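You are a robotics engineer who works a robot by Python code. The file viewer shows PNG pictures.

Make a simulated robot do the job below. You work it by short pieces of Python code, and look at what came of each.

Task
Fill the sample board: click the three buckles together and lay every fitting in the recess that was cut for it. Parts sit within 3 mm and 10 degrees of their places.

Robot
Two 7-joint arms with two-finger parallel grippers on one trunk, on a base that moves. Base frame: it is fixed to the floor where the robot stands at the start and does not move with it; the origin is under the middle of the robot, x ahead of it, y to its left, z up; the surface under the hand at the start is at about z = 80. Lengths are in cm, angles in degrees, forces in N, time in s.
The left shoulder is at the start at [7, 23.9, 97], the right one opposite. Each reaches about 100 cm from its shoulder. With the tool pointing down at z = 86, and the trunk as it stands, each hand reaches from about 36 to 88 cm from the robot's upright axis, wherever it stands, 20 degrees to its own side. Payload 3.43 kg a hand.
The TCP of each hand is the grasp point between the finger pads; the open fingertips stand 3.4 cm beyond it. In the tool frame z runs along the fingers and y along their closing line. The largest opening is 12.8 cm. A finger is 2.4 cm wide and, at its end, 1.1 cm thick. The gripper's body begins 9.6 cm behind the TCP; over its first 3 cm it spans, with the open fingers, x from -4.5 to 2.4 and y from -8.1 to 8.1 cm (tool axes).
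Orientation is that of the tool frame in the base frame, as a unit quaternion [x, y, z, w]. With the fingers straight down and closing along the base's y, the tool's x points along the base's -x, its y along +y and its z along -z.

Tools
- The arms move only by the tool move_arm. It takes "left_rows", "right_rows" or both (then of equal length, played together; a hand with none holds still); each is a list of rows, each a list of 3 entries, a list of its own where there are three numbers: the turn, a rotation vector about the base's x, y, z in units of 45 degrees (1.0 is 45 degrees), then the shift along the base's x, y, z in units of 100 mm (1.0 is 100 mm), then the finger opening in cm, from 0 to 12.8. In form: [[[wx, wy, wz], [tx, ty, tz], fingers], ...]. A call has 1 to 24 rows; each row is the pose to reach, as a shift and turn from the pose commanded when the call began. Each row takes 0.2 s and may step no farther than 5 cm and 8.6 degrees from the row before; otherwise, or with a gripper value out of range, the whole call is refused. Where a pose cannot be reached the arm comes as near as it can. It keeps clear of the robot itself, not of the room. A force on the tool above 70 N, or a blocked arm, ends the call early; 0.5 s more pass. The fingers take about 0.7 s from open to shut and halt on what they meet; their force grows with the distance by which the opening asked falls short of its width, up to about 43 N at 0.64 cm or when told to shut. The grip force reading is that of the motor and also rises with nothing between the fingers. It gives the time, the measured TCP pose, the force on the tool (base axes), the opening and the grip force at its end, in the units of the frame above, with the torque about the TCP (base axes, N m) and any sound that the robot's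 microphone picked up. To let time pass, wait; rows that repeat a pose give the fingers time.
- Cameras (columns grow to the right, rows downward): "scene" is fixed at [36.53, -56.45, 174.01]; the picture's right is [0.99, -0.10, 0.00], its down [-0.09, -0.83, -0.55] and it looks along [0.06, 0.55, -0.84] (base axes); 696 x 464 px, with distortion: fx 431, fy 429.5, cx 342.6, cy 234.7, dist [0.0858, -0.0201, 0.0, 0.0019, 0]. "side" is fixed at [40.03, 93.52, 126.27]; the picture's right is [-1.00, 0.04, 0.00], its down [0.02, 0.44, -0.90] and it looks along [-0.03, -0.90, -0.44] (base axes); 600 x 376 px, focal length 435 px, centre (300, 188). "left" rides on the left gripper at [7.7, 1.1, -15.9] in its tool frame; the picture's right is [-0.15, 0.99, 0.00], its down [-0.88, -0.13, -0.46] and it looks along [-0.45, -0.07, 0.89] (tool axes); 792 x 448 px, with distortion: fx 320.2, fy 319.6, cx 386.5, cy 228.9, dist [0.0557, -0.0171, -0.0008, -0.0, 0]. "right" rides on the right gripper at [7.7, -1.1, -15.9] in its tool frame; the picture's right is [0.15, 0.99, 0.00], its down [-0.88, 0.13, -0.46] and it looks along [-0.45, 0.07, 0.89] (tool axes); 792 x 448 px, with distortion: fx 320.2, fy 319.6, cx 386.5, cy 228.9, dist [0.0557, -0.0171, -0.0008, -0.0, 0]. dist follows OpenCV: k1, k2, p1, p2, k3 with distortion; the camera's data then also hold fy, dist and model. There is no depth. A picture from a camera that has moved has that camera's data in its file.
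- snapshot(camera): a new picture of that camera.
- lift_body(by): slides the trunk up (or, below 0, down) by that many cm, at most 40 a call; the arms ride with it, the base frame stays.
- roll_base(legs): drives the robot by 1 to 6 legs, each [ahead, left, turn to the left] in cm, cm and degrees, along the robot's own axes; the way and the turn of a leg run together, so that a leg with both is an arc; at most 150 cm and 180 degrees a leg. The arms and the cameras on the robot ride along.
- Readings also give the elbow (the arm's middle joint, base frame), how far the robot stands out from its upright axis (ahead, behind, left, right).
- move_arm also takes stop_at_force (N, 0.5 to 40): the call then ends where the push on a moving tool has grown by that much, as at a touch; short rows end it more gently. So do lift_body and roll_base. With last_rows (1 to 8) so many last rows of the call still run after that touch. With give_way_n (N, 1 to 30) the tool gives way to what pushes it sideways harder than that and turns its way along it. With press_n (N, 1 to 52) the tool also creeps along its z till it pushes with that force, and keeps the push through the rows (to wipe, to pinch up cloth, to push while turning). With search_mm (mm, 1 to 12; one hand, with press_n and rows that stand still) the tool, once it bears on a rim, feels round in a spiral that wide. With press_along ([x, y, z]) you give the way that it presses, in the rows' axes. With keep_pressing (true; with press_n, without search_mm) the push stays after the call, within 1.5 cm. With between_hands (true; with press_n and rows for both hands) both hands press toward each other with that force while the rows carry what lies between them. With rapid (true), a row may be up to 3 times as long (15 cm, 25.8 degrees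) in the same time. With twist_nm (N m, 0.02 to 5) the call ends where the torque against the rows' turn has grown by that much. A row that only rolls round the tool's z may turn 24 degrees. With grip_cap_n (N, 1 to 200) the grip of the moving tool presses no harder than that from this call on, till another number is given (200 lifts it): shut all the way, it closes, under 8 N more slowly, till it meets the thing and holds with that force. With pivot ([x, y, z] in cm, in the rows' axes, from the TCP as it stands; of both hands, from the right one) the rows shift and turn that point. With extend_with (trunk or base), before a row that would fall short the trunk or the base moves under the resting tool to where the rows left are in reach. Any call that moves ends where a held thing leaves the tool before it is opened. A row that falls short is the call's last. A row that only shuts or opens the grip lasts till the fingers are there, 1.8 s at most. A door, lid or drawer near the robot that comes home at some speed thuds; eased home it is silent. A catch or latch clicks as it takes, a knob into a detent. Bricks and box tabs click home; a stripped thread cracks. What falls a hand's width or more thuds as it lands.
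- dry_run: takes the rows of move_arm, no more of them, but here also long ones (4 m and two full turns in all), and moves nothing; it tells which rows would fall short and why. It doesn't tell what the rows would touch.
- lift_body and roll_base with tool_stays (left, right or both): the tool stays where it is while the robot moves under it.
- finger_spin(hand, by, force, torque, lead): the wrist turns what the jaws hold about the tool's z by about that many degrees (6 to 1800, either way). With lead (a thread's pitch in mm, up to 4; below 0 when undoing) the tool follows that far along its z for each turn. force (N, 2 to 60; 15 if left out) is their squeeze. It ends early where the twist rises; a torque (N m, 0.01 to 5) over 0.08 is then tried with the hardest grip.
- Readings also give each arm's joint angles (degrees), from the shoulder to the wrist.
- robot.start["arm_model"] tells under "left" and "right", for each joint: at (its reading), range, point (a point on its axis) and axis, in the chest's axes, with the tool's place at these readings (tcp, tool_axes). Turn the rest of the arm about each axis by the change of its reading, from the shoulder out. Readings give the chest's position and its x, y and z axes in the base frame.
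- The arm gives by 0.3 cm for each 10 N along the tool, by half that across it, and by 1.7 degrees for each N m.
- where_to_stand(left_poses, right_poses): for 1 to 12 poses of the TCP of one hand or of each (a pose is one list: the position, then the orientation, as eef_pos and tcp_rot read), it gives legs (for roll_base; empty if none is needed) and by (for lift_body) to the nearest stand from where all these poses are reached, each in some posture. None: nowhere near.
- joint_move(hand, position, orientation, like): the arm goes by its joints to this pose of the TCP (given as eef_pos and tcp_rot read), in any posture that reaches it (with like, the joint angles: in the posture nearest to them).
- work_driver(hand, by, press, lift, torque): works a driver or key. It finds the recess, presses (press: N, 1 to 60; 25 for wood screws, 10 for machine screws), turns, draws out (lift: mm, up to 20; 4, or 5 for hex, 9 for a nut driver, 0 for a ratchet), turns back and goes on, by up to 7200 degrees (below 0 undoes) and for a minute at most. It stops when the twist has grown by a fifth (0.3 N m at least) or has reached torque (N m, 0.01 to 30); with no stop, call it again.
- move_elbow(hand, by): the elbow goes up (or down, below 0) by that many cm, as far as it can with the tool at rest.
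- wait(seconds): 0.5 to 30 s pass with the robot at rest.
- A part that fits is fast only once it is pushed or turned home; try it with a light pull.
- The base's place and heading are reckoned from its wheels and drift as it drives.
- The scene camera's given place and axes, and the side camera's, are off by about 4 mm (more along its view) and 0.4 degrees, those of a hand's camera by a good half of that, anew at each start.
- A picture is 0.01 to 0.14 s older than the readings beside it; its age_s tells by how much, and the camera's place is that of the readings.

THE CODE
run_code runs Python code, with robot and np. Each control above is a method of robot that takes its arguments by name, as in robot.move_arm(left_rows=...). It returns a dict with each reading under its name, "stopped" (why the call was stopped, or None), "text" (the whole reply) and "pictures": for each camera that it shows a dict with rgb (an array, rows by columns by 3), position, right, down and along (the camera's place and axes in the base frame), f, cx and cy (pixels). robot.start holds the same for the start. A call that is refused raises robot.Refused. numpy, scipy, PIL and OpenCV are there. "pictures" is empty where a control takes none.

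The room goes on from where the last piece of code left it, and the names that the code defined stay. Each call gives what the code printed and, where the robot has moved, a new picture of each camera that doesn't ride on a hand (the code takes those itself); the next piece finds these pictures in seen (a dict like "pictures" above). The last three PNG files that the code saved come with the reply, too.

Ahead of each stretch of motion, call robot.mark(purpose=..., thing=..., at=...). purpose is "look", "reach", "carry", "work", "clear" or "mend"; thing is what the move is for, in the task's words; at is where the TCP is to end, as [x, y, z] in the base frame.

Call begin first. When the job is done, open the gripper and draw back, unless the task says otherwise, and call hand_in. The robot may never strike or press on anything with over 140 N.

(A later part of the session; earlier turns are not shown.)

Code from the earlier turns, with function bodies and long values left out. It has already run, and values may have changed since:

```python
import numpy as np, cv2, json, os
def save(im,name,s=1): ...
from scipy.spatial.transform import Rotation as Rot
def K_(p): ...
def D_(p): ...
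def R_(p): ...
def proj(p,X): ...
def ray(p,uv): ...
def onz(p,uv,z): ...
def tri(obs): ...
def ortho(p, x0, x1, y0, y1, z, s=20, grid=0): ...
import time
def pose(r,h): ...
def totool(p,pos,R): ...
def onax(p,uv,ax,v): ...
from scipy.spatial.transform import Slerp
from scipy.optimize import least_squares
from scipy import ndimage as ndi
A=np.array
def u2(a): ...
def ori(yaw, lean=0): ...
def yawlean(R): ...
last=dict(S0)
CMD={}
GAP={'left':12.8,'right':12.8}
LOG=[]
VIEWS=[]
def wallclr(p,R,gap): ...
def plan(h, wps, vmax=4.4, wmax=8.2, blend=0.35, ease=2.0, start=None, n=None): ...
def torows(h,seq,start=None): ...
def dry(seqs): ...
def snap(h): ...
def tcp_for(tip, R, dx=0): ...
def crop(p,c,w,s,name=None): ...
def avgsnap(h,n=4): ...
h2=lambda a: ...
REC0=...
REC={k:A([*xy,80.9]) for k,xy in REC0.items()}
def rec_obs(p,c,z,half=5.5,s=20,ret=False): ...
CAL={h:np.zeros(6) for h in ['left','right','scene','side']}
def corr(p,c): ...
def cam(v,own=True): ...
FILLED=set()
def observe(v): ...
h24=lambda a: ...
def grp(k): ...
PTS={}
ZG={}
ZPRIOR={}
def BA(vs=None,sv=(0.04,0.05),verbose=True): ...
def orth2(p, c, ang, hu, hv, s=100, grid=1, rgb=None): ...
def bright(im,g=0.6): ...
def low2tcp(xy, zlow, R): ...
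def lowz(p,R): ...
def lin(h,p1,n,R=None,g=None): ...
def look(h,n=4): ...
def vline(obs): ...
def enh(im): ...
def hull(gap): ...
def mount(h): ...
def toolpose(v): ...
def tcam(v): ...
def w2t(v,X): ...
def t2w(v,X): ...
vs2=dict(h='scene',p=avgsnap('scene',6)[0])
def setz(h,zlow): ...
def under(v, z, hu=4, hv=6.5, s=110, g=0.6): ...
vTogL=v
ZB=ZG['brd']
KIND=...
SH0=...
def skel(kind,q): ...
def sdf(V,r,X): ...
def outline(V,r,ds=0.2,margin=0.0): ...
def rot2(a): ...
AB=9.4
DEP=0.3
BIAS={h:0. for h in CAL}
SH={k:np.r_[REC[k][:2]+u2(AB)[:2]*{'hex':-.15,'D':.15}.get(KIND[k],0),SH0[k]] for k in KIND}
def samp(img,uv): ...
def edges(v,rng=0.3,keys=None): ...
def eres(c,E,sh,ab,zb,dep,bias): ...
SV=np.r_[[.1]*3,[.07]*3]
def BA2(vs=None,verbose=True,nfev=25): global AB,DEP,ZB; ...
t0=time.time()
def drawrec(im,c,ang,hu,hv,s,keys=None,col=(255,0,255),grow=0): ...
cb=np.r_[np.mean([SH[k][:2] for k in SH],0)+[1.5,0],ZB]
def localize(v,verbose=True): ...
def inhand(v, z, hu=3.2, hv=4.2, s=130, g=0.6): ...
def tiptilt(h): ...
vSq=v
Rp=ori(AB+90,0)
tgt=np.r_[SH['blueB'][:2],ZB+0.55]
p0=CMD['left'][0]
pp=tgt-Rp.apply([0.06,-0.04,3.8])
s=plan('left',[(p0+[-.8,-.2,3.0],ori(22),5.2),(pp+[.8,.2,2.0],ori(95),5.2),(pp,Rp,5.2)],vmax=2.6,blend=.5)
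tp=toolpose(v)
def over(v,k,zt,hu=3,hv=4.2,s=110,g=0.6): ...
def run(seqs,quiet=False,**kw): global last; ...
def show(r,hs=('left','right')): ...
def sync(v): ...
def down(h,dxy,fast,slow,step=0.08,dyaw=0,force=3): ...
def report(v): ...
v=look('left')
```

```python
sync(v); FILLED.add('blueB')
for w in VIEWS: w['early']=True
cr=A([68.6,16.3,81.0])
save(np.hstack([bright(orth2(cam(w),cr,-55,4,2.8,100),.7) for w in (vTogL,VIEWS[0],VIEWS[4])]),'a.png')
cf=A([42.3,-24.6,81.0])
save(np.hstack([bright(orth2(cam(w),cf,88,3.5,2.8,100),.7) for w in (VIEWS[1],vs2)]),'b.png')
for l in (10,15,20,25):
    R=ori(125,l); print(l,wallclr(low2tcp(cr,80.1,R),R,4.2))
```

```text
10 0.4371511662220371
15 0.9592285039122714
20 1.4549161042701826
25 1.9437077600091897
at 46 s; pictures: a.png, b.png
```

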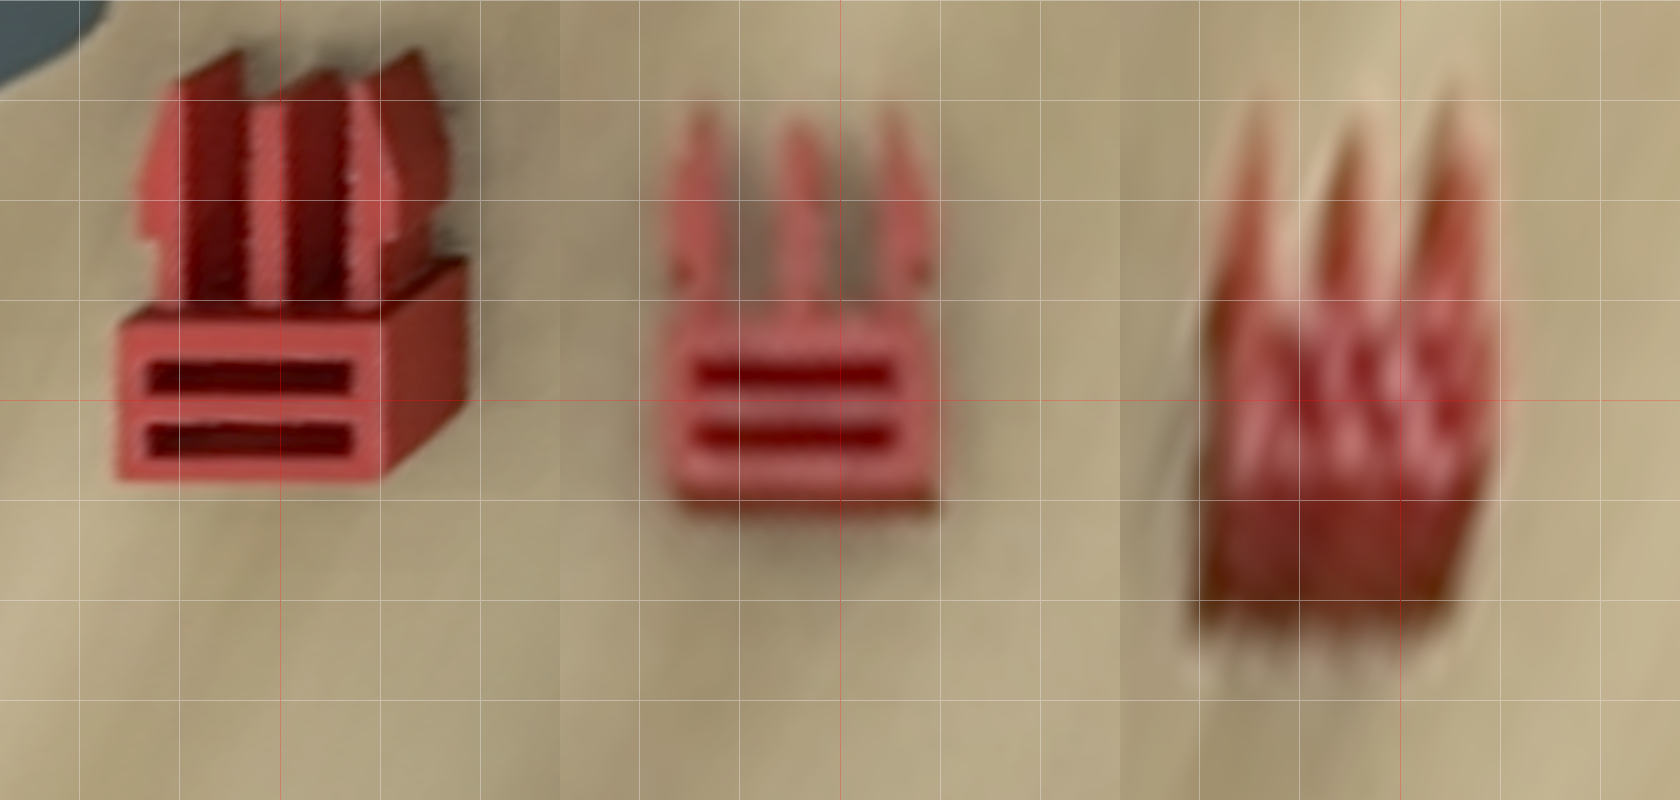

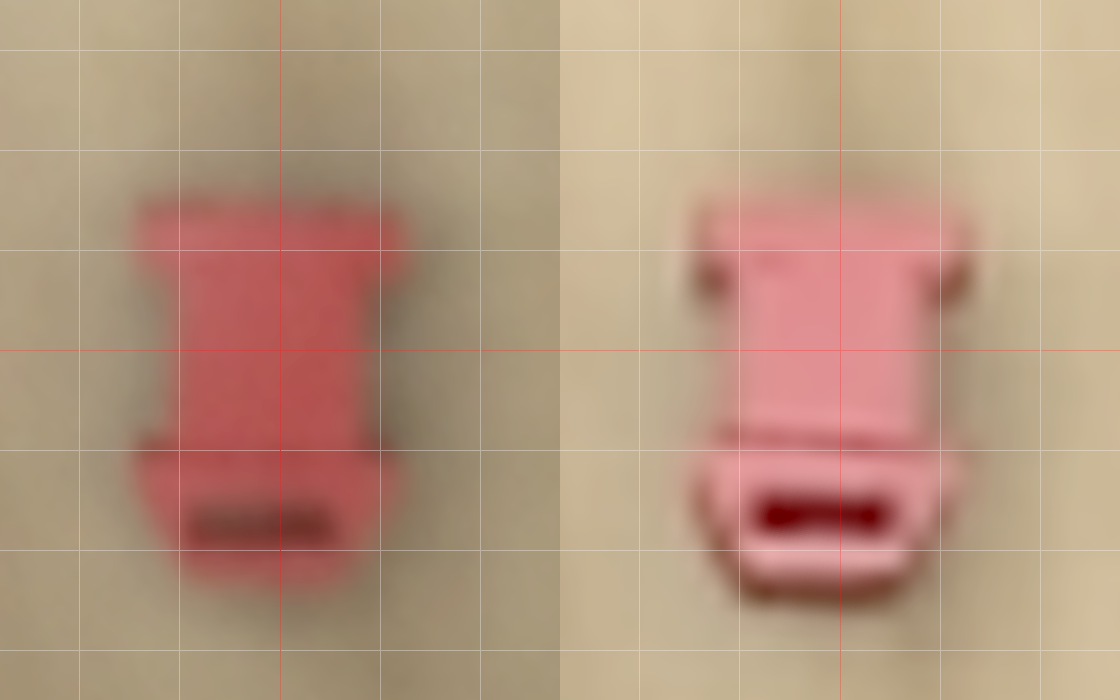

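```python
def release(h,g,up=0.0):
    p0,R0=CMD[h]; return [(p0+[0,0,0.02],R0,g),(p0+[0,0,0.04],R0,g)]
cr=cr+0.35*u2(35)-0.03*u2(-55)
Rr=ori(125,17); gr=low2tcp(cr+0.05*u2(-55),81.5,Rr)
p0,R0=CMD['left']
robot.mark(purpose='clear',thing='blue buckle',at=(p0+[0,0,2.5]).tolist())
r=run({'left':[(p0,R0,6.9)]+[(p0+[0,0,z],R0,6.9) for z in (0.6,1.8,2.6)]})
v=look('left'); localize(v); report(v); sync(v)
c=np.r_[SH['blueB'][:2],ZB-DEP+0.95]
save(drawrec(bright(orth2(cam(v),c,AB+90,3,4.2,110,0)),c,AB+90,3,4.2,110,['blueB']),'c.png')
s=plan('left',[(gr+[-2.5,-3,3.0],ori(122,16),4.4),(gr,Rr,4.2)],vmax=4,blend=.5)
dry({'left':s})
robot.mark(purpose='reach',thing='red buckle, pronged half',at=(gr-[0,0,1.3]).tolist())
r=run({'left':s})
v=look('left'); localize(v); report(v)
save(under(v,80.95,4,4,110),'a.png'); save(v['p']['rgb'],'b.png',2)
```

```text
left t 47.4 p [56.41 -9.36 87.21] ylr [99.2, -0.1, -0.1] err [-0.14 -0.18 -0.04] F [0.1, -0.1, -0.5] gap 6.86 0.1 q [118.5, 2.1, -107.5, 85.8, -59.8, 77.7, -4.8]
loc 186 med 0.09 [ 0.03  0.03 -0.01  0.13  0.13 -0.06] {'green': 15, 'ringS': 10, 'slL': 66, 'triL': 69, 'togS': 26}
tool [56.53 -9.29 87.27] [ 9.928e+01 -1.500e-01 -9.000e-02] low 83.87 vs cmd [-0.02 -0.11  0.02]
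10 rows; wall {'left': np.float64(0.8)} every row is in reach
left t 50.8 p [68.33 17.2  85.17] ylr [124.7, 16.9, 0.1] err [ 0.   -0.1   0.07] F [1.4, 0.6, 0.0] gap 4.27 0.0 q [115.2, 36.4, -112.7, 92.2, -68.5, 65.5, -5.3]
loc 150 med 0.09 [-0.06  0.06 -0.08  0.05  0.18 -0.03] {'redB': 60, 'yellow': 16, 'green': 21, 'triS': 35, 'togM': 18}
tool [68.39 17.32 85.23] [124.79  16.96   0.15] low 81.63 vs cmd [0.06 0.02 0.13]
at 51 s; pictures: scene, side, c.png, a.png, b.png
```

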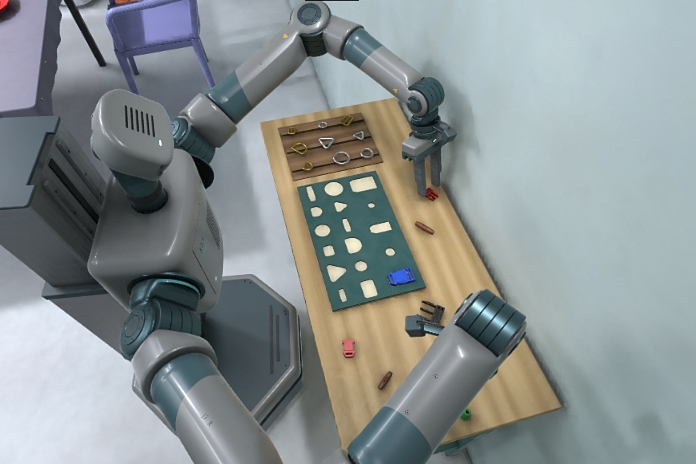

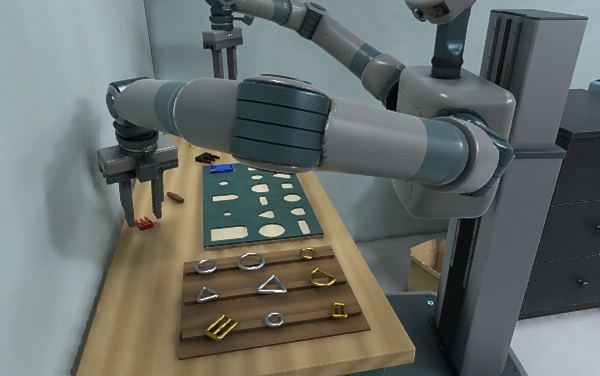

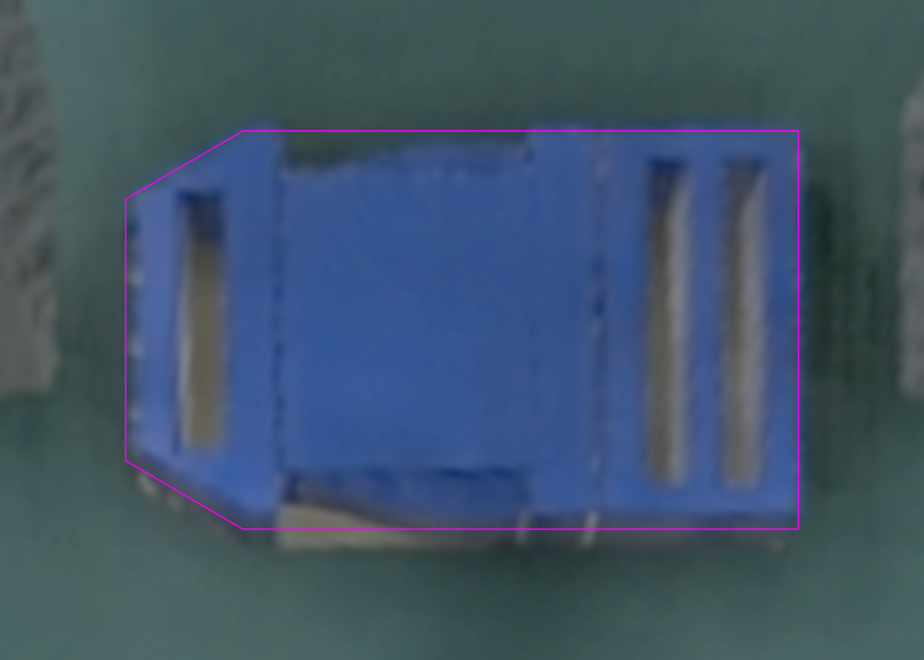

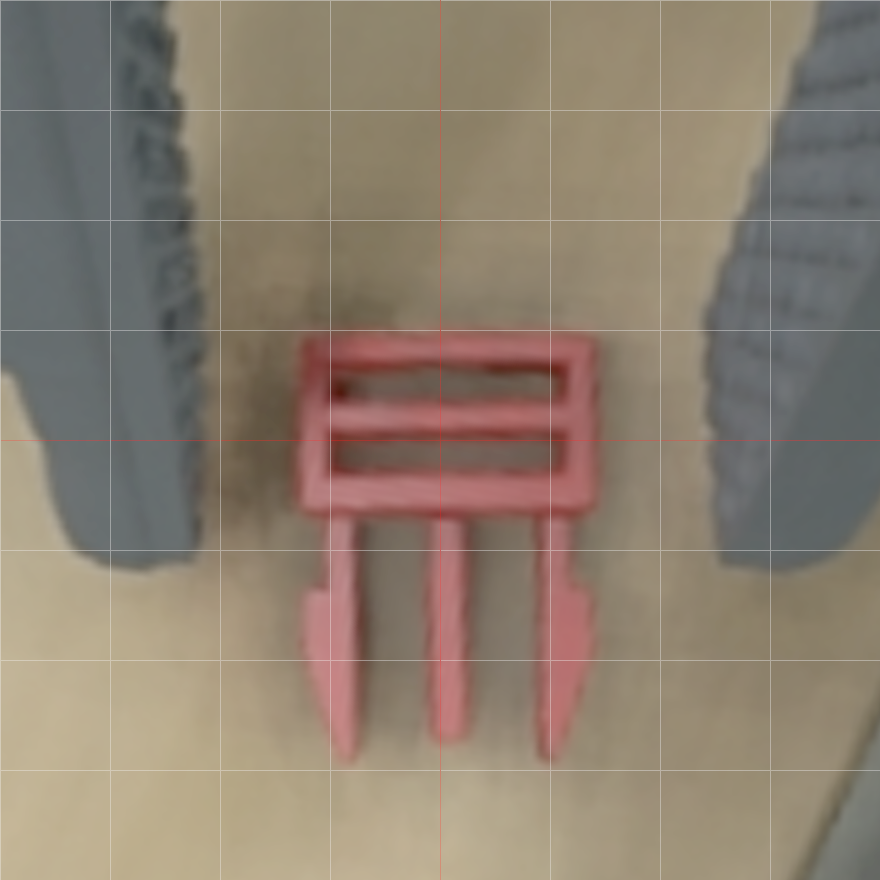

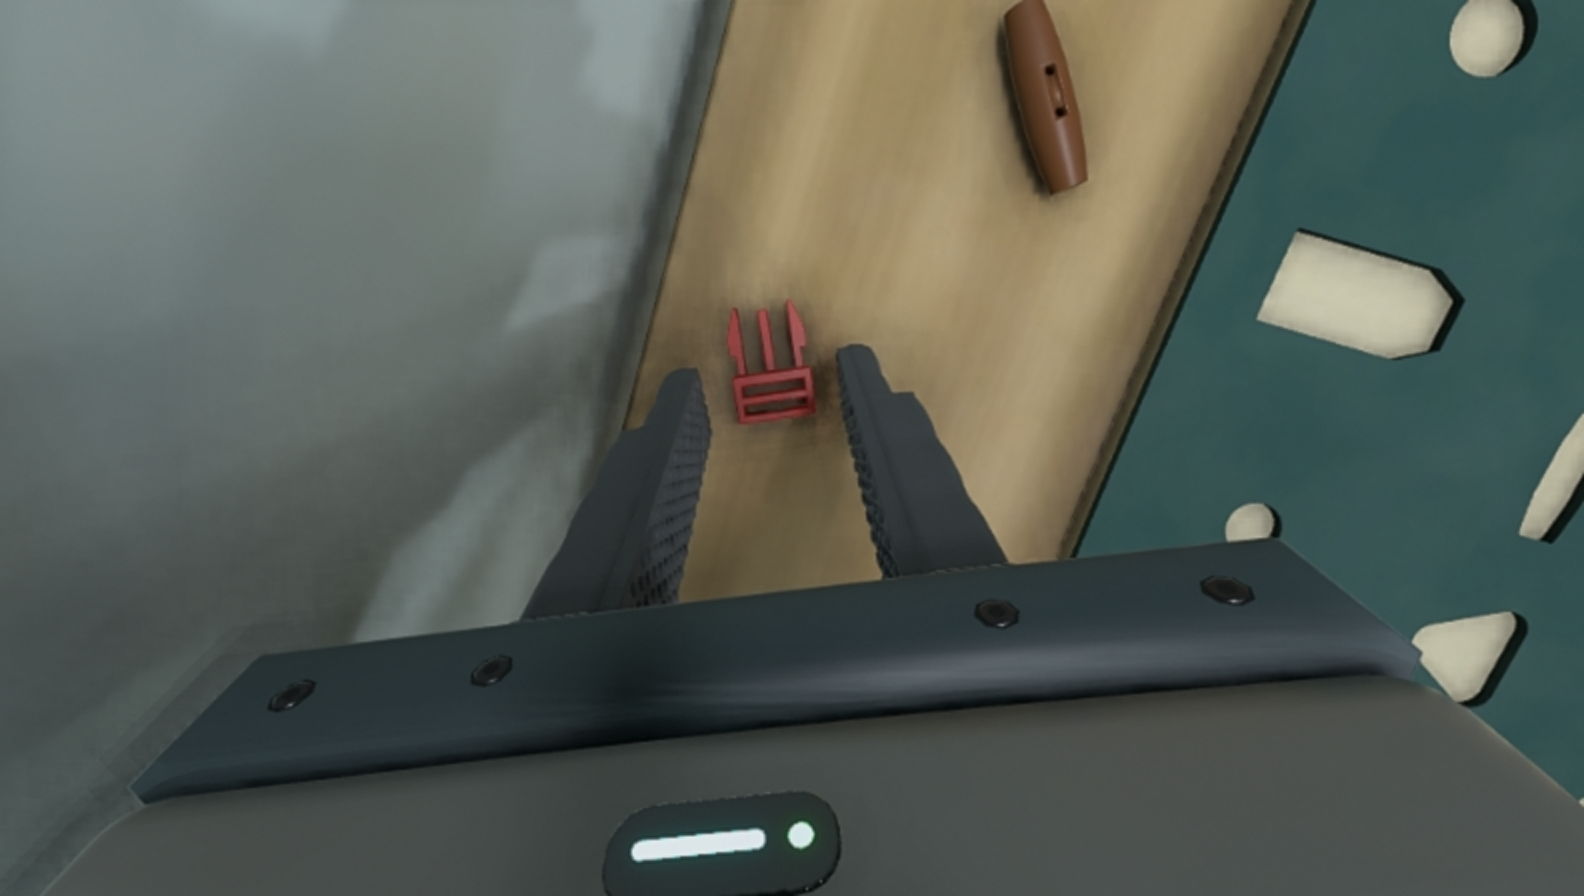

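```python
vRedHover=v
def grasp(v,du,dv,zlow,gpre,gs,dyaw=0,**kw):
    h=v['h']; sync(v); p0,R0=CMD[h]; a=yawlean(R0)[0]; R=Rot.from_euler('z',dyaw,degrees=True)*R0
    tp=toolpose(v); p1=p0+du*u2(a)+dv*u2(a+90)+[0,0,zlow-lowz(*tp)]; g0=GAP[h]
    dz=p1[2]-p0[2]
    s=[(np.r_[p0[:2]+(p1-p0)[:2]*fx,p0[2]+dz*fz],R,g0+(gpre-g0)*fz) for fx,fz in ((.7,.25),(1,.62),(1,.9),(1,1))]
    s+=[(p1,R,g) for g in gs]
    return run({h:s},**kw)
r=grasp(v,0.1,-0.04,80.2,3.8,[2.9,1.9])
v=look('left'); localize(v); report(v); vGraspRed=v
save(under(v,80.95,4,4,110),'a.png')
```

```text
left t 52.6 p [68.32 17.28 83.61] ylr [124.7, 16.9, -0.0] err [-0.04 -0.14 -0.19] F [-0.4, 1.2, 1.1] gap 2.61 29.9 q [115.0, 36.5, -114.4, 93.2, -69.1, 63.6, -4.9]
loc 129 med 0.07 [-0.17  0.03 -0.06 -0.07  0.06  0.11] {'redB': 60, 'yellow': 15, 'green': 11, 'triS': 43}
tool [68.24 17.4  83.65] [1.2472e+02 1.6850e+01 2.0000e-02] low 80.05 vs cmd [-0.12 -0.02 -0.15]
at 53 s; pictures: scene, side, a.png
```

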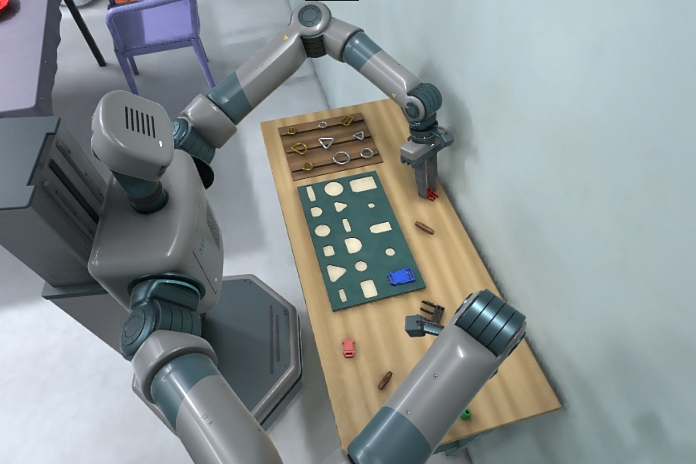

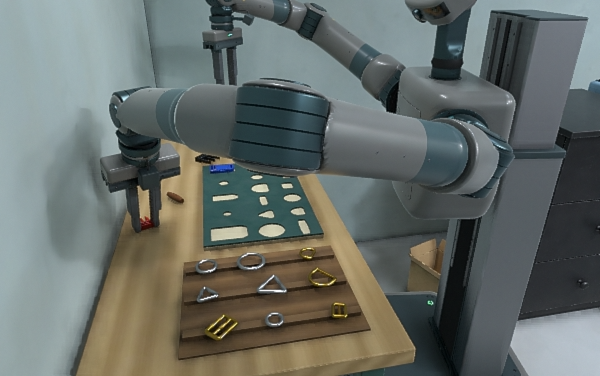

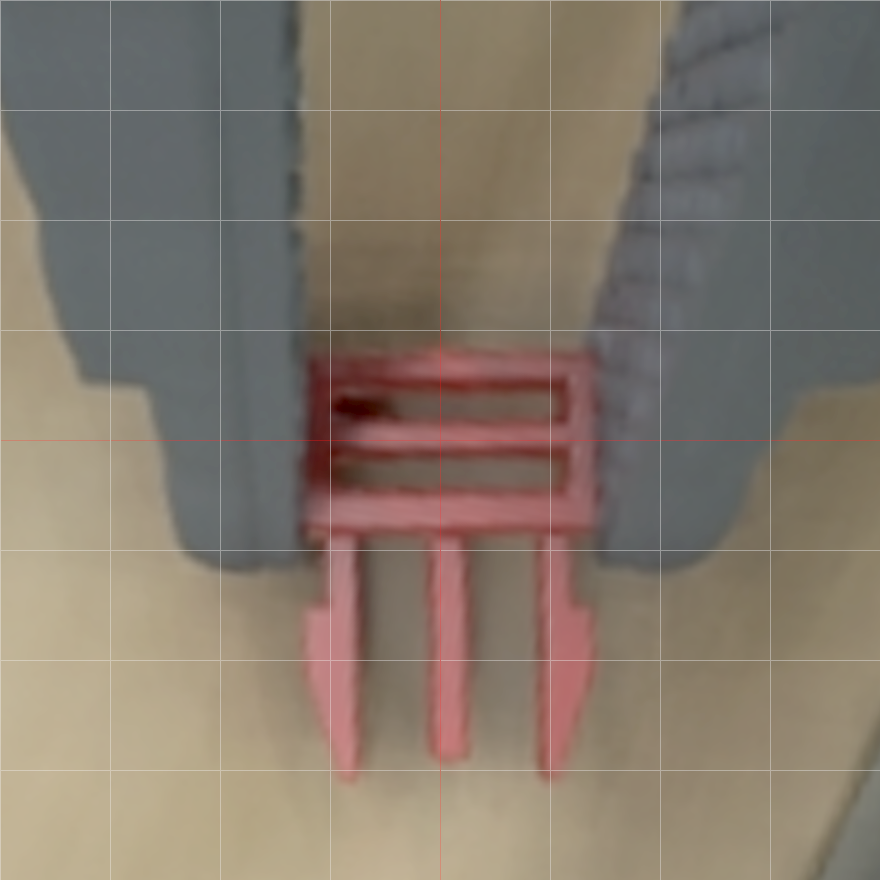

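```python
sync(v); p0,R0=CMD['left']
aR=86.7; mouth=cf+1.5*u2(88)+0.08*u2(178)
Ri=ori(aR,17); pi=low2tcp(mouth+3.6*u2(aR)+0.08*u2(aR+90),80.05,Ri)
s=plan('left',[(p0+[-1.2,-.8,4.2],ori(123,17),1.9),(pi+[1.0,1.5,4.6],ori(89,17),1.9),(pi+[0,0,0.8],Ri,1.9)],vmax=4.2,blend=.45)
dry({'left':s}); print([round(float(lowz(p,R)),1) for p,R,g in s])
```

```text
14 rows; wall {'left': np.float64(1.2)} every row is in reach
[81.0, 83.6, 84.3, 84.3, 84.4, 84.4, 84.5, 84.5, 84.5, 84.6, 84.6, 84.2, 81.8, 80.8]
at 53 s; pictures: scene, side
```

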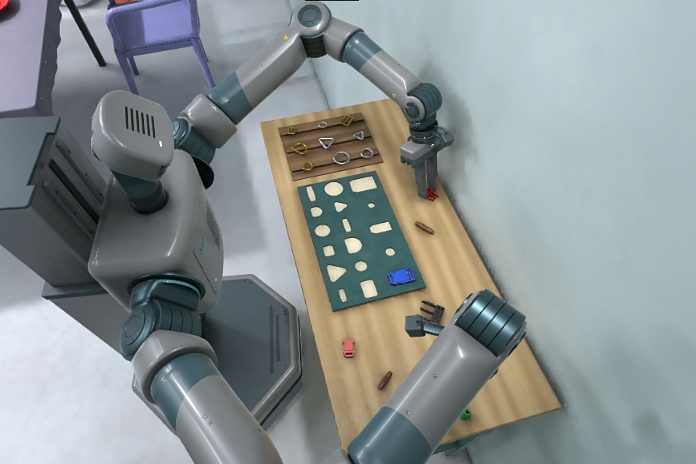

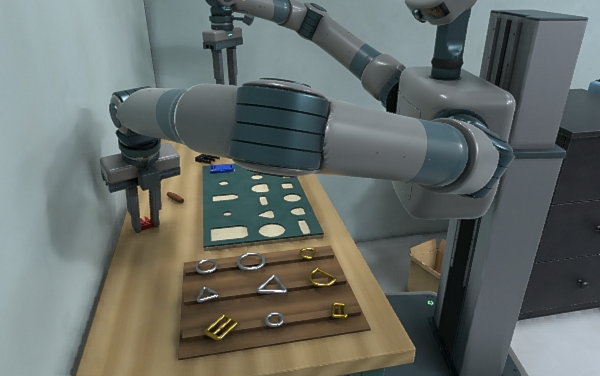

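```python
def plan(h,wps,vmax=4.4,wmax=8.0,blend=0.45,ease=2.0,start=None,n=None):
    # wps: (pos,R,gap[,cm per row]); corners rounded, eased at both ends
    p0,R0=start or CMD[h]
    ps=[A(p0,float)]+[A(w[0],float) for w in wps]; Rs=[R0]+[w[1] for w in wps]; gs=[GAP[h]]+[w[2] for w in wps]
    L=[max(np.linalg.norm(ps[i+1]-ps[i])/(wps[i][3] if len(wps[i])>3 else vmax),np.degrees((Rs[i+1]*Rs[i].inv()).magnitude())/wmax,abs(gs[i+1]-gs[i])/3.,0.05) for i in range(len(wps))]
    T=np.r_[0,np.cumsum(L)]; sl=Slerp(T,Rot.concatenate(Rs)); ps=A(ps)
    def lin_(t): return A([np.interp(t,T,ps[:,k]) for k in range(3)])
    def at(t):
        for i in range(1,len(T)-1):
            b=blend*min(L[i-1],L[i])
            if abs(t-T[i])<b:
                s=(t-T[i]+b)/(2*b)
                return (1-s)**2*lin_(T[i]-b)+2*s*(1-s)*ps[i]+s*s*lin_(T[i]+b)
        return lin_(t)
    N=max(n or 0,2,int(np.ceil(T[-1]+ease)))
    e=min(ease,N/2.); vv=T[-1]/(N-e); out=[]
    for k in range(1,N+1):
        t=vv*k*k/(2*e) if k<e else (T[-1]-vv*(N-k)**2/(2*e) if k>N-e else vv*(k-e/2))
        t=min(max(t,0),T[-1]); out.append((at(t),sl(t),float(np.interp(t,T,gs))))
    return out
s=plan('left',[(p0+[-1.2,-.8,4.2],ori(123,17),1.9,2.4),(pi+[1.0,1.5,4.6],ori(89,17),1.9),(pi+[0,0,0.8],Ri,1.9,1.6)],vmax=4.2,blend=.5)
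print([round(float(lowz(p,R)),1) for p,R,g in s])
robot.mark(purpose='carry',thing='red buckle, pronged half',at=pi.tolist())
r=run({'left':s})
v=look('left'); localize(v); report(v)
save(under(v,81.05,8,3,90),'a.png'); save(v['p']['rgb'],'b.png',2)
```

```text
[80.6, 82.2, 83.8, 84.3, 84.3, 84.4, 84.4, 84.4, 84.5, 84.5, 84.6, 84.6, 84.3, 83.5, 82.2, 81.2, 80.8]
left t 56.6 p [ 42.42 -18.54  84.45] ylr [86.6, 17.3, 0.1] err [-0.04 -0.03 -0.  ] F [0.3, 0.1, -0.2] gap 2.56 42.9 q [118.0, 0.4, -102.1, 107.4, -68.0, 54.4, 7.7]
few edges 0
tool [ 42.46 -18.47  84.53] [86.78 17.35  0.15] low 80.93 vs cmd [-0.    0.04  0.08]
at 57 s; pictures: scene, side, a.png, b.png
```

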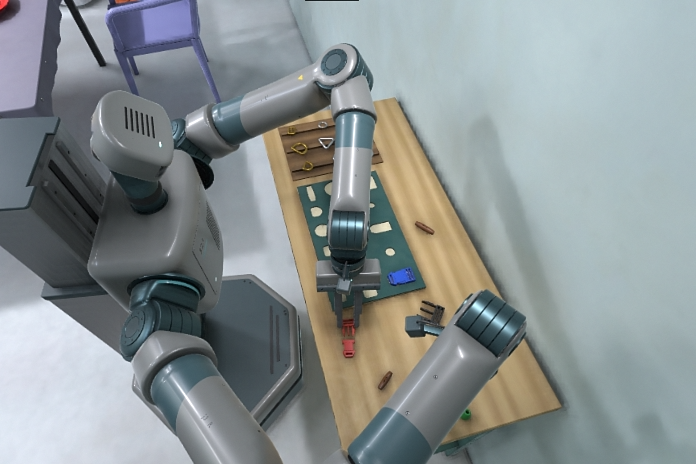

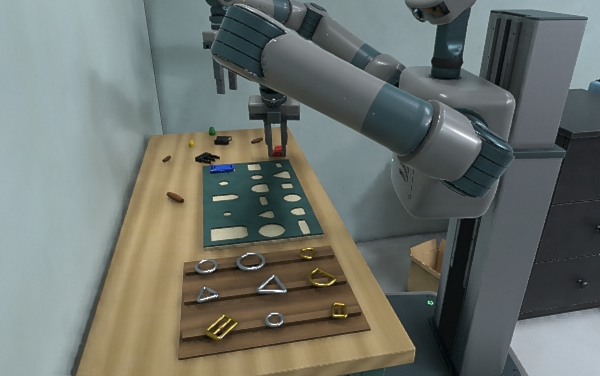

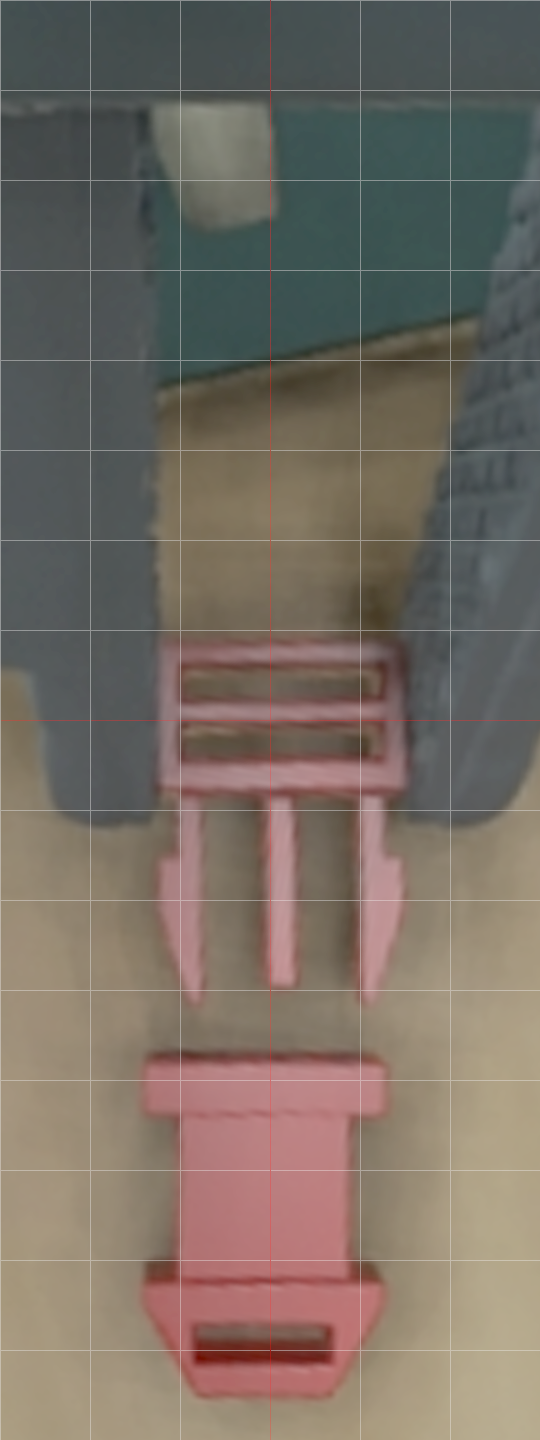

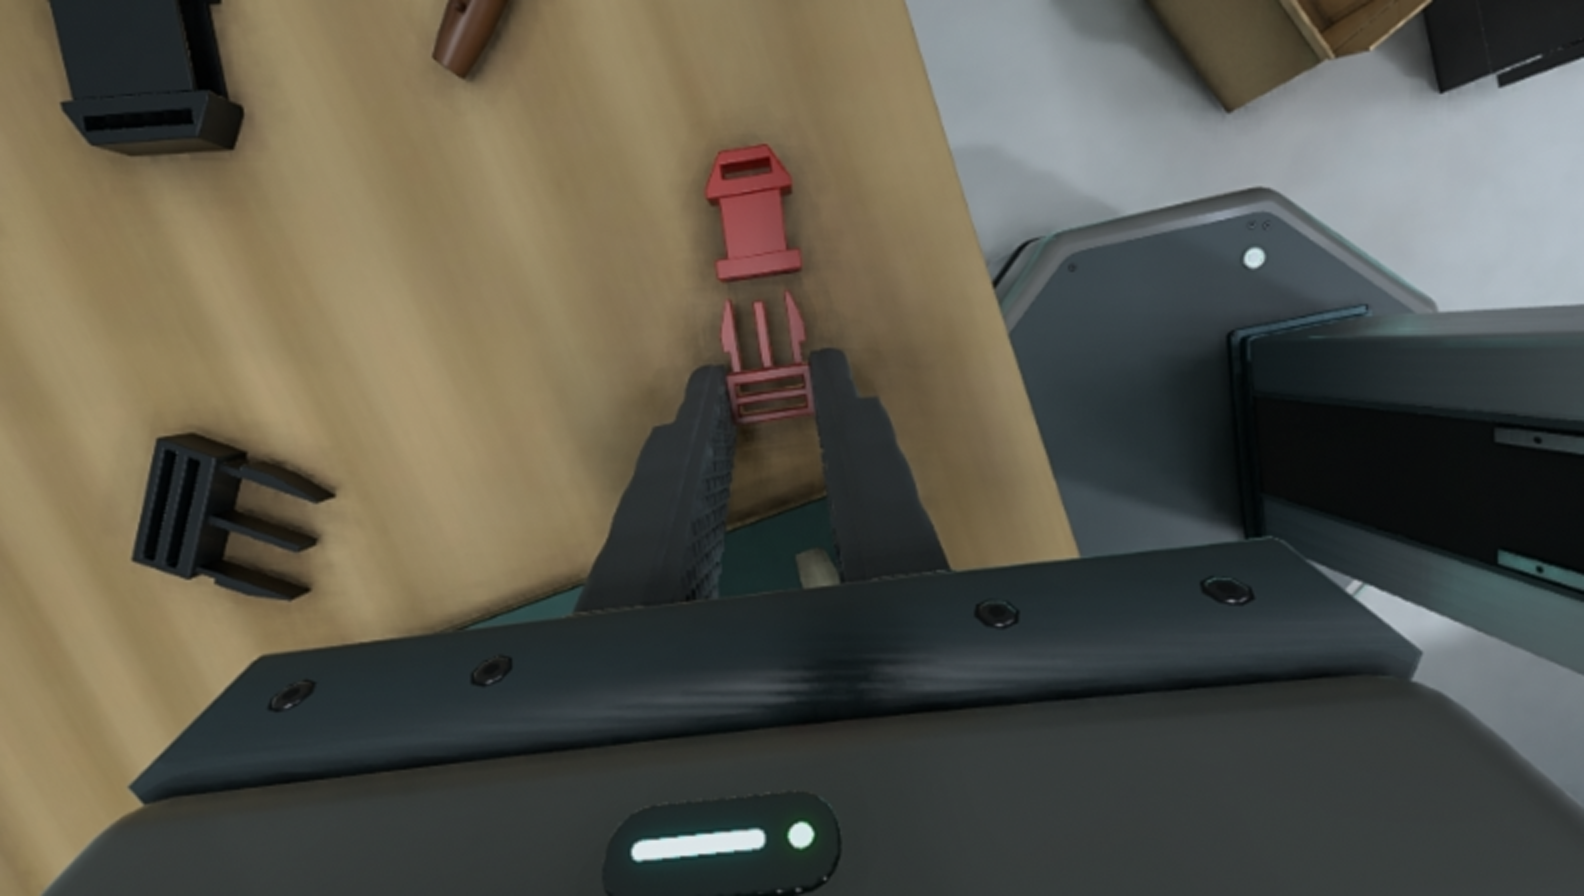

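```python
vRedPre=v; sync(v)
r=down('left',0.145*u2(aR+90)-0.15*u2(aR),0.55,0.8,force=2.5)
v=look('left'); report(v)
a1=under(v,81.05,8,3,90)
p0,R0=CMD['left']
s=[(p0-0.24*k*u2(aR),R0,1.9) for k in range(1,6)]
robot.mark(purpose='work',thing='red buckle',at=s[-1][0].tolist())
r=run({'left':s})
v=look('left'); report(v)
save(np.hstack([a1,under(v,81.05,8,3,90)])[540:],'a.png')
```

```text
left t 58.5 p [ 42.29 -18.78  83.59] ylr [86.6, 17.3, 0.1] err [-0.01 -0.17  0.  ] F [-0.6, 0.2, 0.5] gap 2.56 41.7 q [117.6, 0.0, -102.7, 107.7, -68.9, 53.7, 8.5]
   ['stopped in row 7 (left hand): the force on the tool changed by as much']
tool [ 42.34 -18.64  83.58] [86.66 17.29  0.12] low 79.98 vs cmd [ 0.04 -0.03 -0.01]
left t 59.9 p [ 42.22 -19.98  83.7 ] ylr [86.7, 17.3, 0.2] err [-0.01 -0.17  0.11] F [0.1, -0.7, 0.5] gap 2.56 42.3 q [117.4, -1.6, -102.4, 106.1, -68.7, 54.0, 8.5]
tool [ 42.29 -19.93  83.73] [86.71 17.21  0.12] low 80.12 vs cmd [ 0.06 -0.12  0.14]
at 60 s; pictures: scene, side, a.png
```

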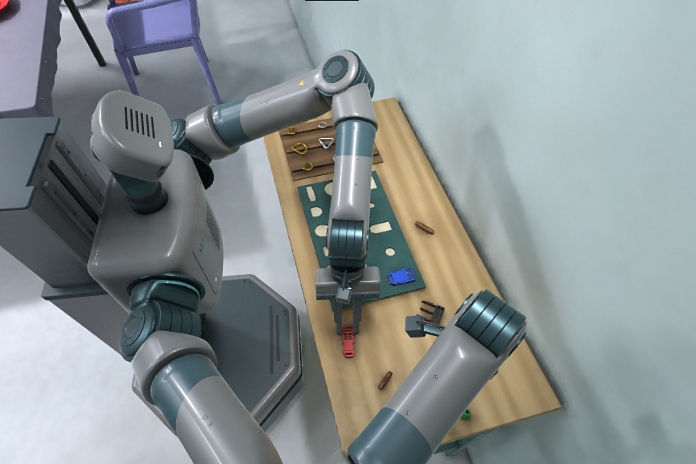

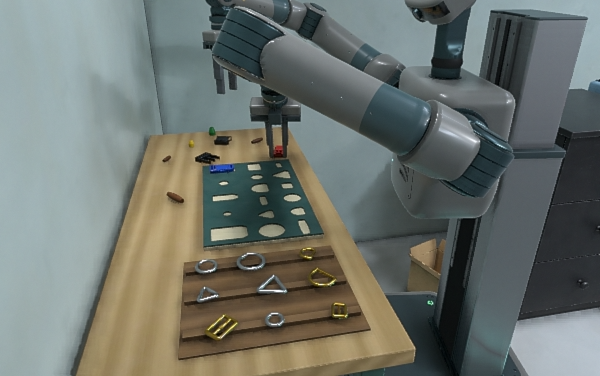

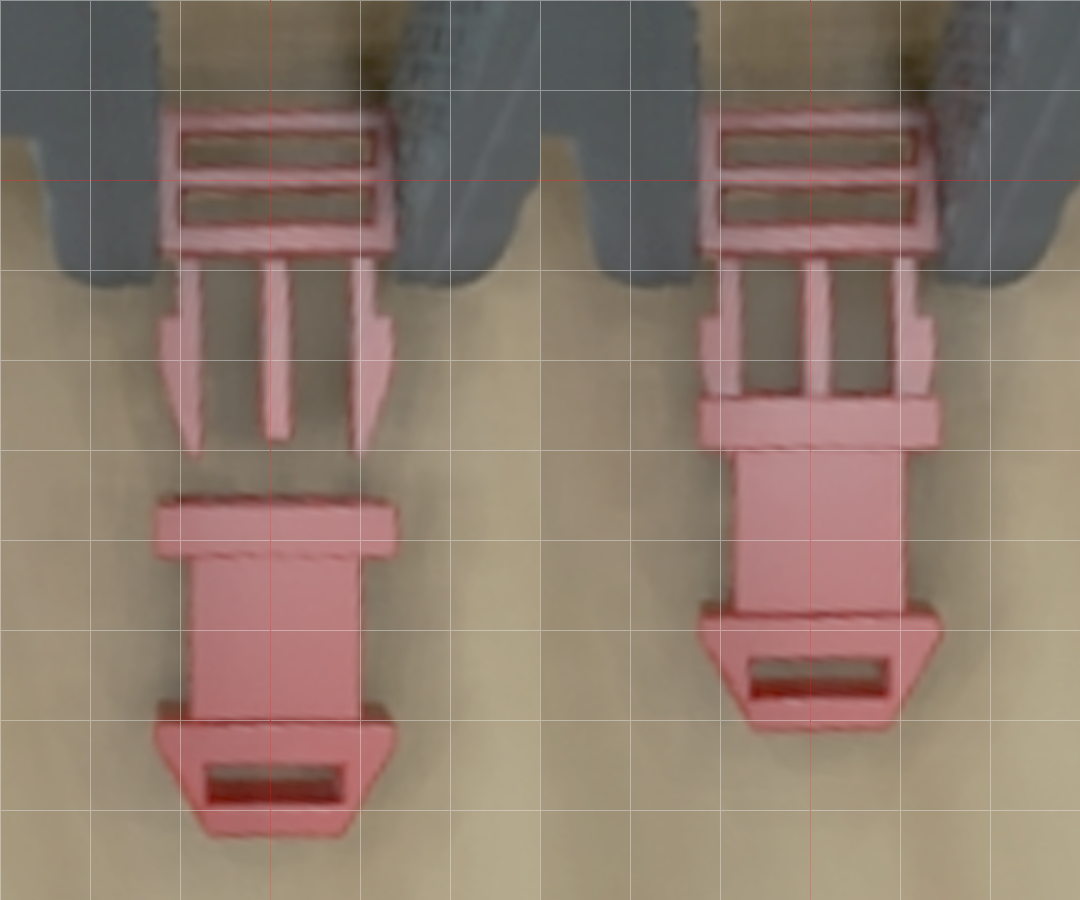

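```python
setz('left',80.05); p0,R0=CMD['left']
tip=p0+R0.apply([0,0,3.4]); ctr=tip-2.66*u2(aR)-0.09*u2(aR+90)
Rs=ori(aR+90,0); gs=low2tcp(ctr,80.45,Rs)
s=[(p0,R0,3.5)]; GAP['left']=3.5
s+=plan('left',[(p0+[0,0,2.3],R0,3.7,1.5),(gs+[0,0,2.4],ori(aR+85,1),8.2),(gs+[0,0,1.0],Rs,8.3,1.2)],vmax=2.5,blend=0.5)
d=dry({'left':s}); print([round(float(lowz(p,R)),1) for p,R,g in s])
assert 'every row is in reach' in d['text']
robot.mark(purpose='reach',thing='red buckle',at=gs.tolist())
r=run({'left':s})
v=look('left'); localize(v); report(v)
save(under(v,81.05),'a.png'); save(v['p']['rgb'],'b.png',2)
```

```text
17 rows; wall {'left': np.float64(27.7)} every row is in reach
[80.0, 80.4, 81.5, 82.3, 82.4, 82.4, 82.5, 82.5, 82.6, 82.6, 82.6, 82.7, 82.7, 82.8, 82.5, 81.7, 81.5]
left t 64.9 p [ 42.1  -23.53  84.78] ylr [176.4, -0.0, -0.1] err [-0.01 -0.07 -0.07] F [0.2, -0.3, 0.0] gap 8.29 0.0 q [130.7, -18.3, -112.0, 88.4, -45.1, 62.8, 83.7]
loc 244 med 0.07 [-0.07 -0.06  0.06  0.13  0.03  0.1 ] {'ringM': 31, 'ringS': 41, 'slL': 68, 'slS': 26, 'triL': 41, 'dL': 34, 'togS': 3}
tool [ 42.3  -23.52  84.84] [ 1.7643e+02 -5.0000e-02 -1.1000e-01] low 81.44 vs cmd [ 0.19 -0.06 -0.01]
at 65 s; pictures: scene, side, a.png, b.png
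```

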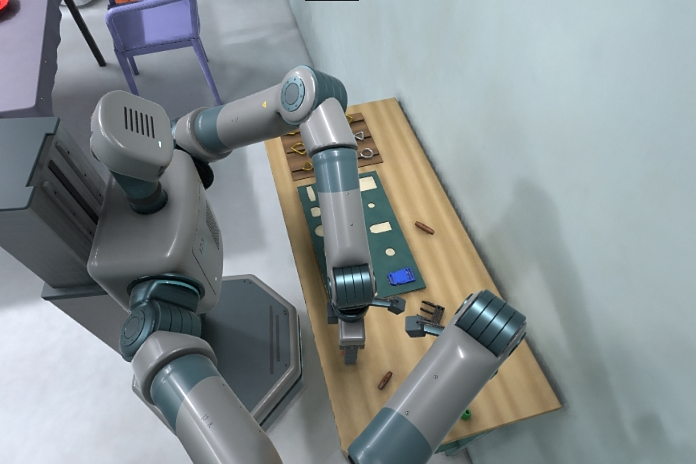

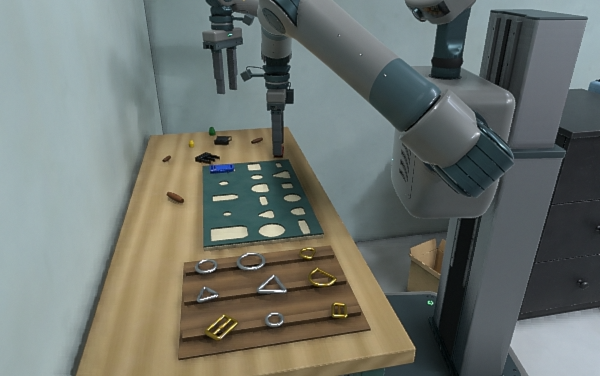

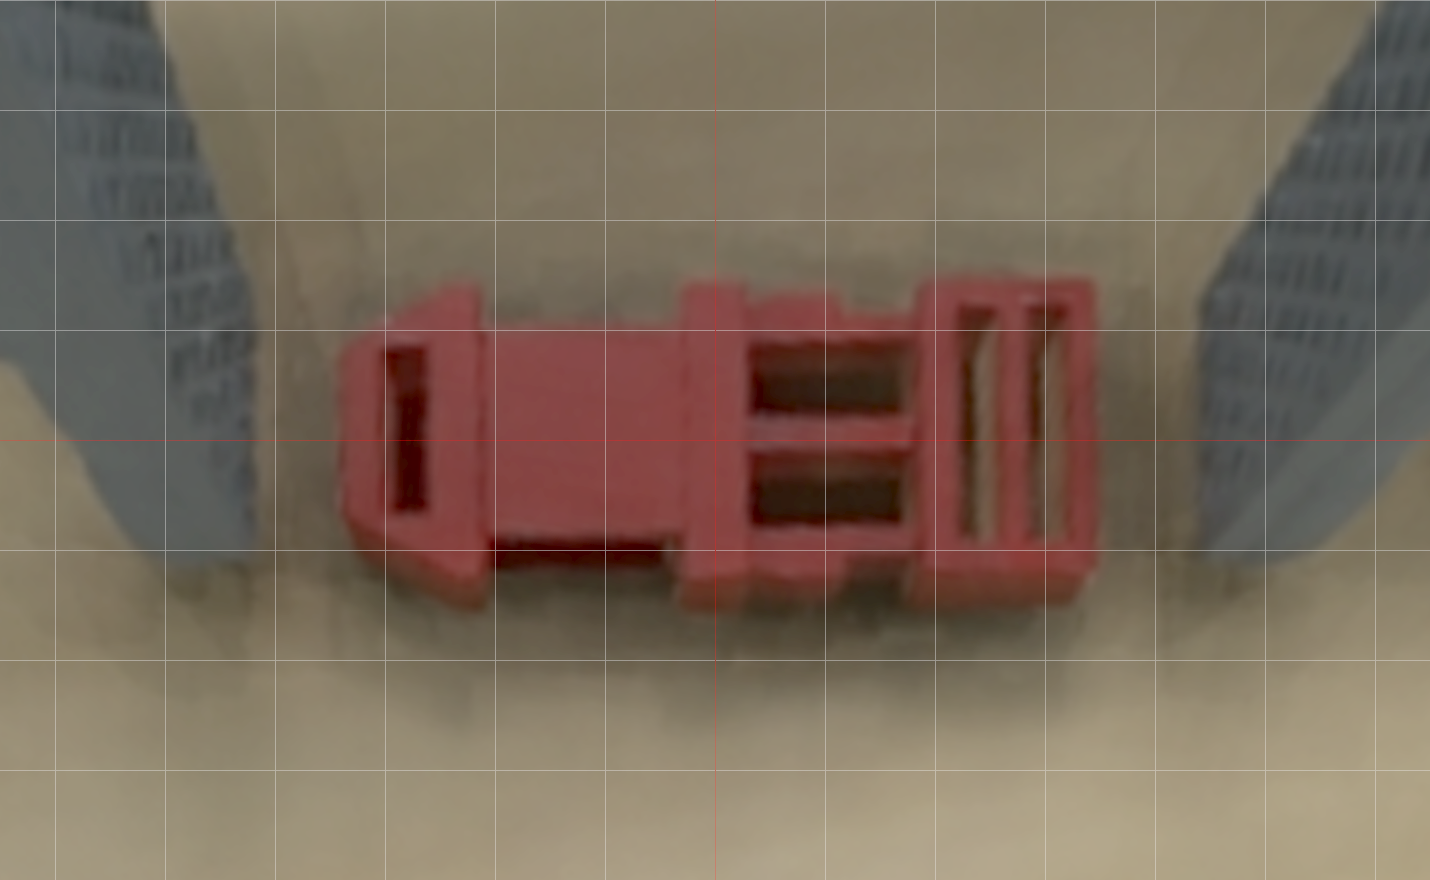

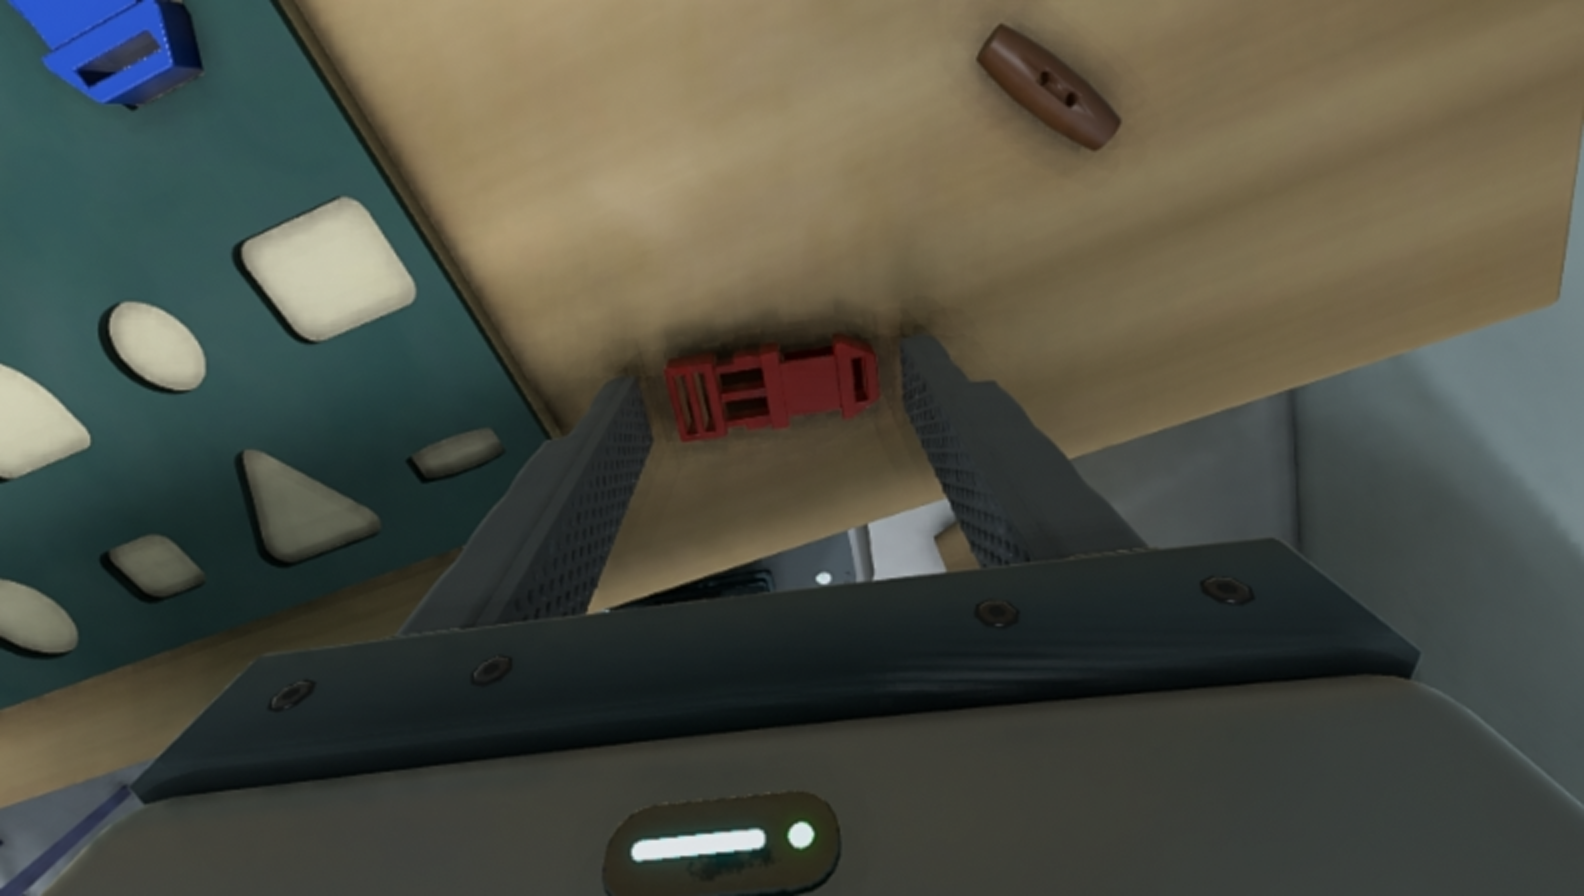

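```python
vTogM=v
robot.mark(purpose='work',thing='red buckle',at=gs.tolist())
r=grasp(v,0.1,0.0,80.42,7.7,[7.0,6.5,6.0,5.4,4.6],dyaw=0.4)
v=look('left'); localize(v); report(v); vSq=v
save(under(v,81.05),'a.png')
```

```text
left t 72.3 p [ 41.97 -23.47  83.77] ylr [176.9, 0.0, 0.0] err [-0.23  0.05 -0.05] F [-0.3, 0.5, -0.1] gap 5.21 25.6 q [128.7, -18.1, -111.2, 89.1, -47.9, 62.8, 86.3]
   ['heard: snap']
loc 207 med 0.09 [-0.13 -0.08 -0.03  0.02  0.11 -0.01] {'ringM': 19, 'ringS': 41, 'slL': 68, 'slS': 24, 'triL': 38, 'dL': 17}
tool [ 42.14 -23.52  83.75] [ 1.7694e+02 -8.0000e-02 -9.0000e-02] low 80.35 vs cmd [-0.06  0.   -0.07]
at 73 s; pictures: scene, side, a.png
```

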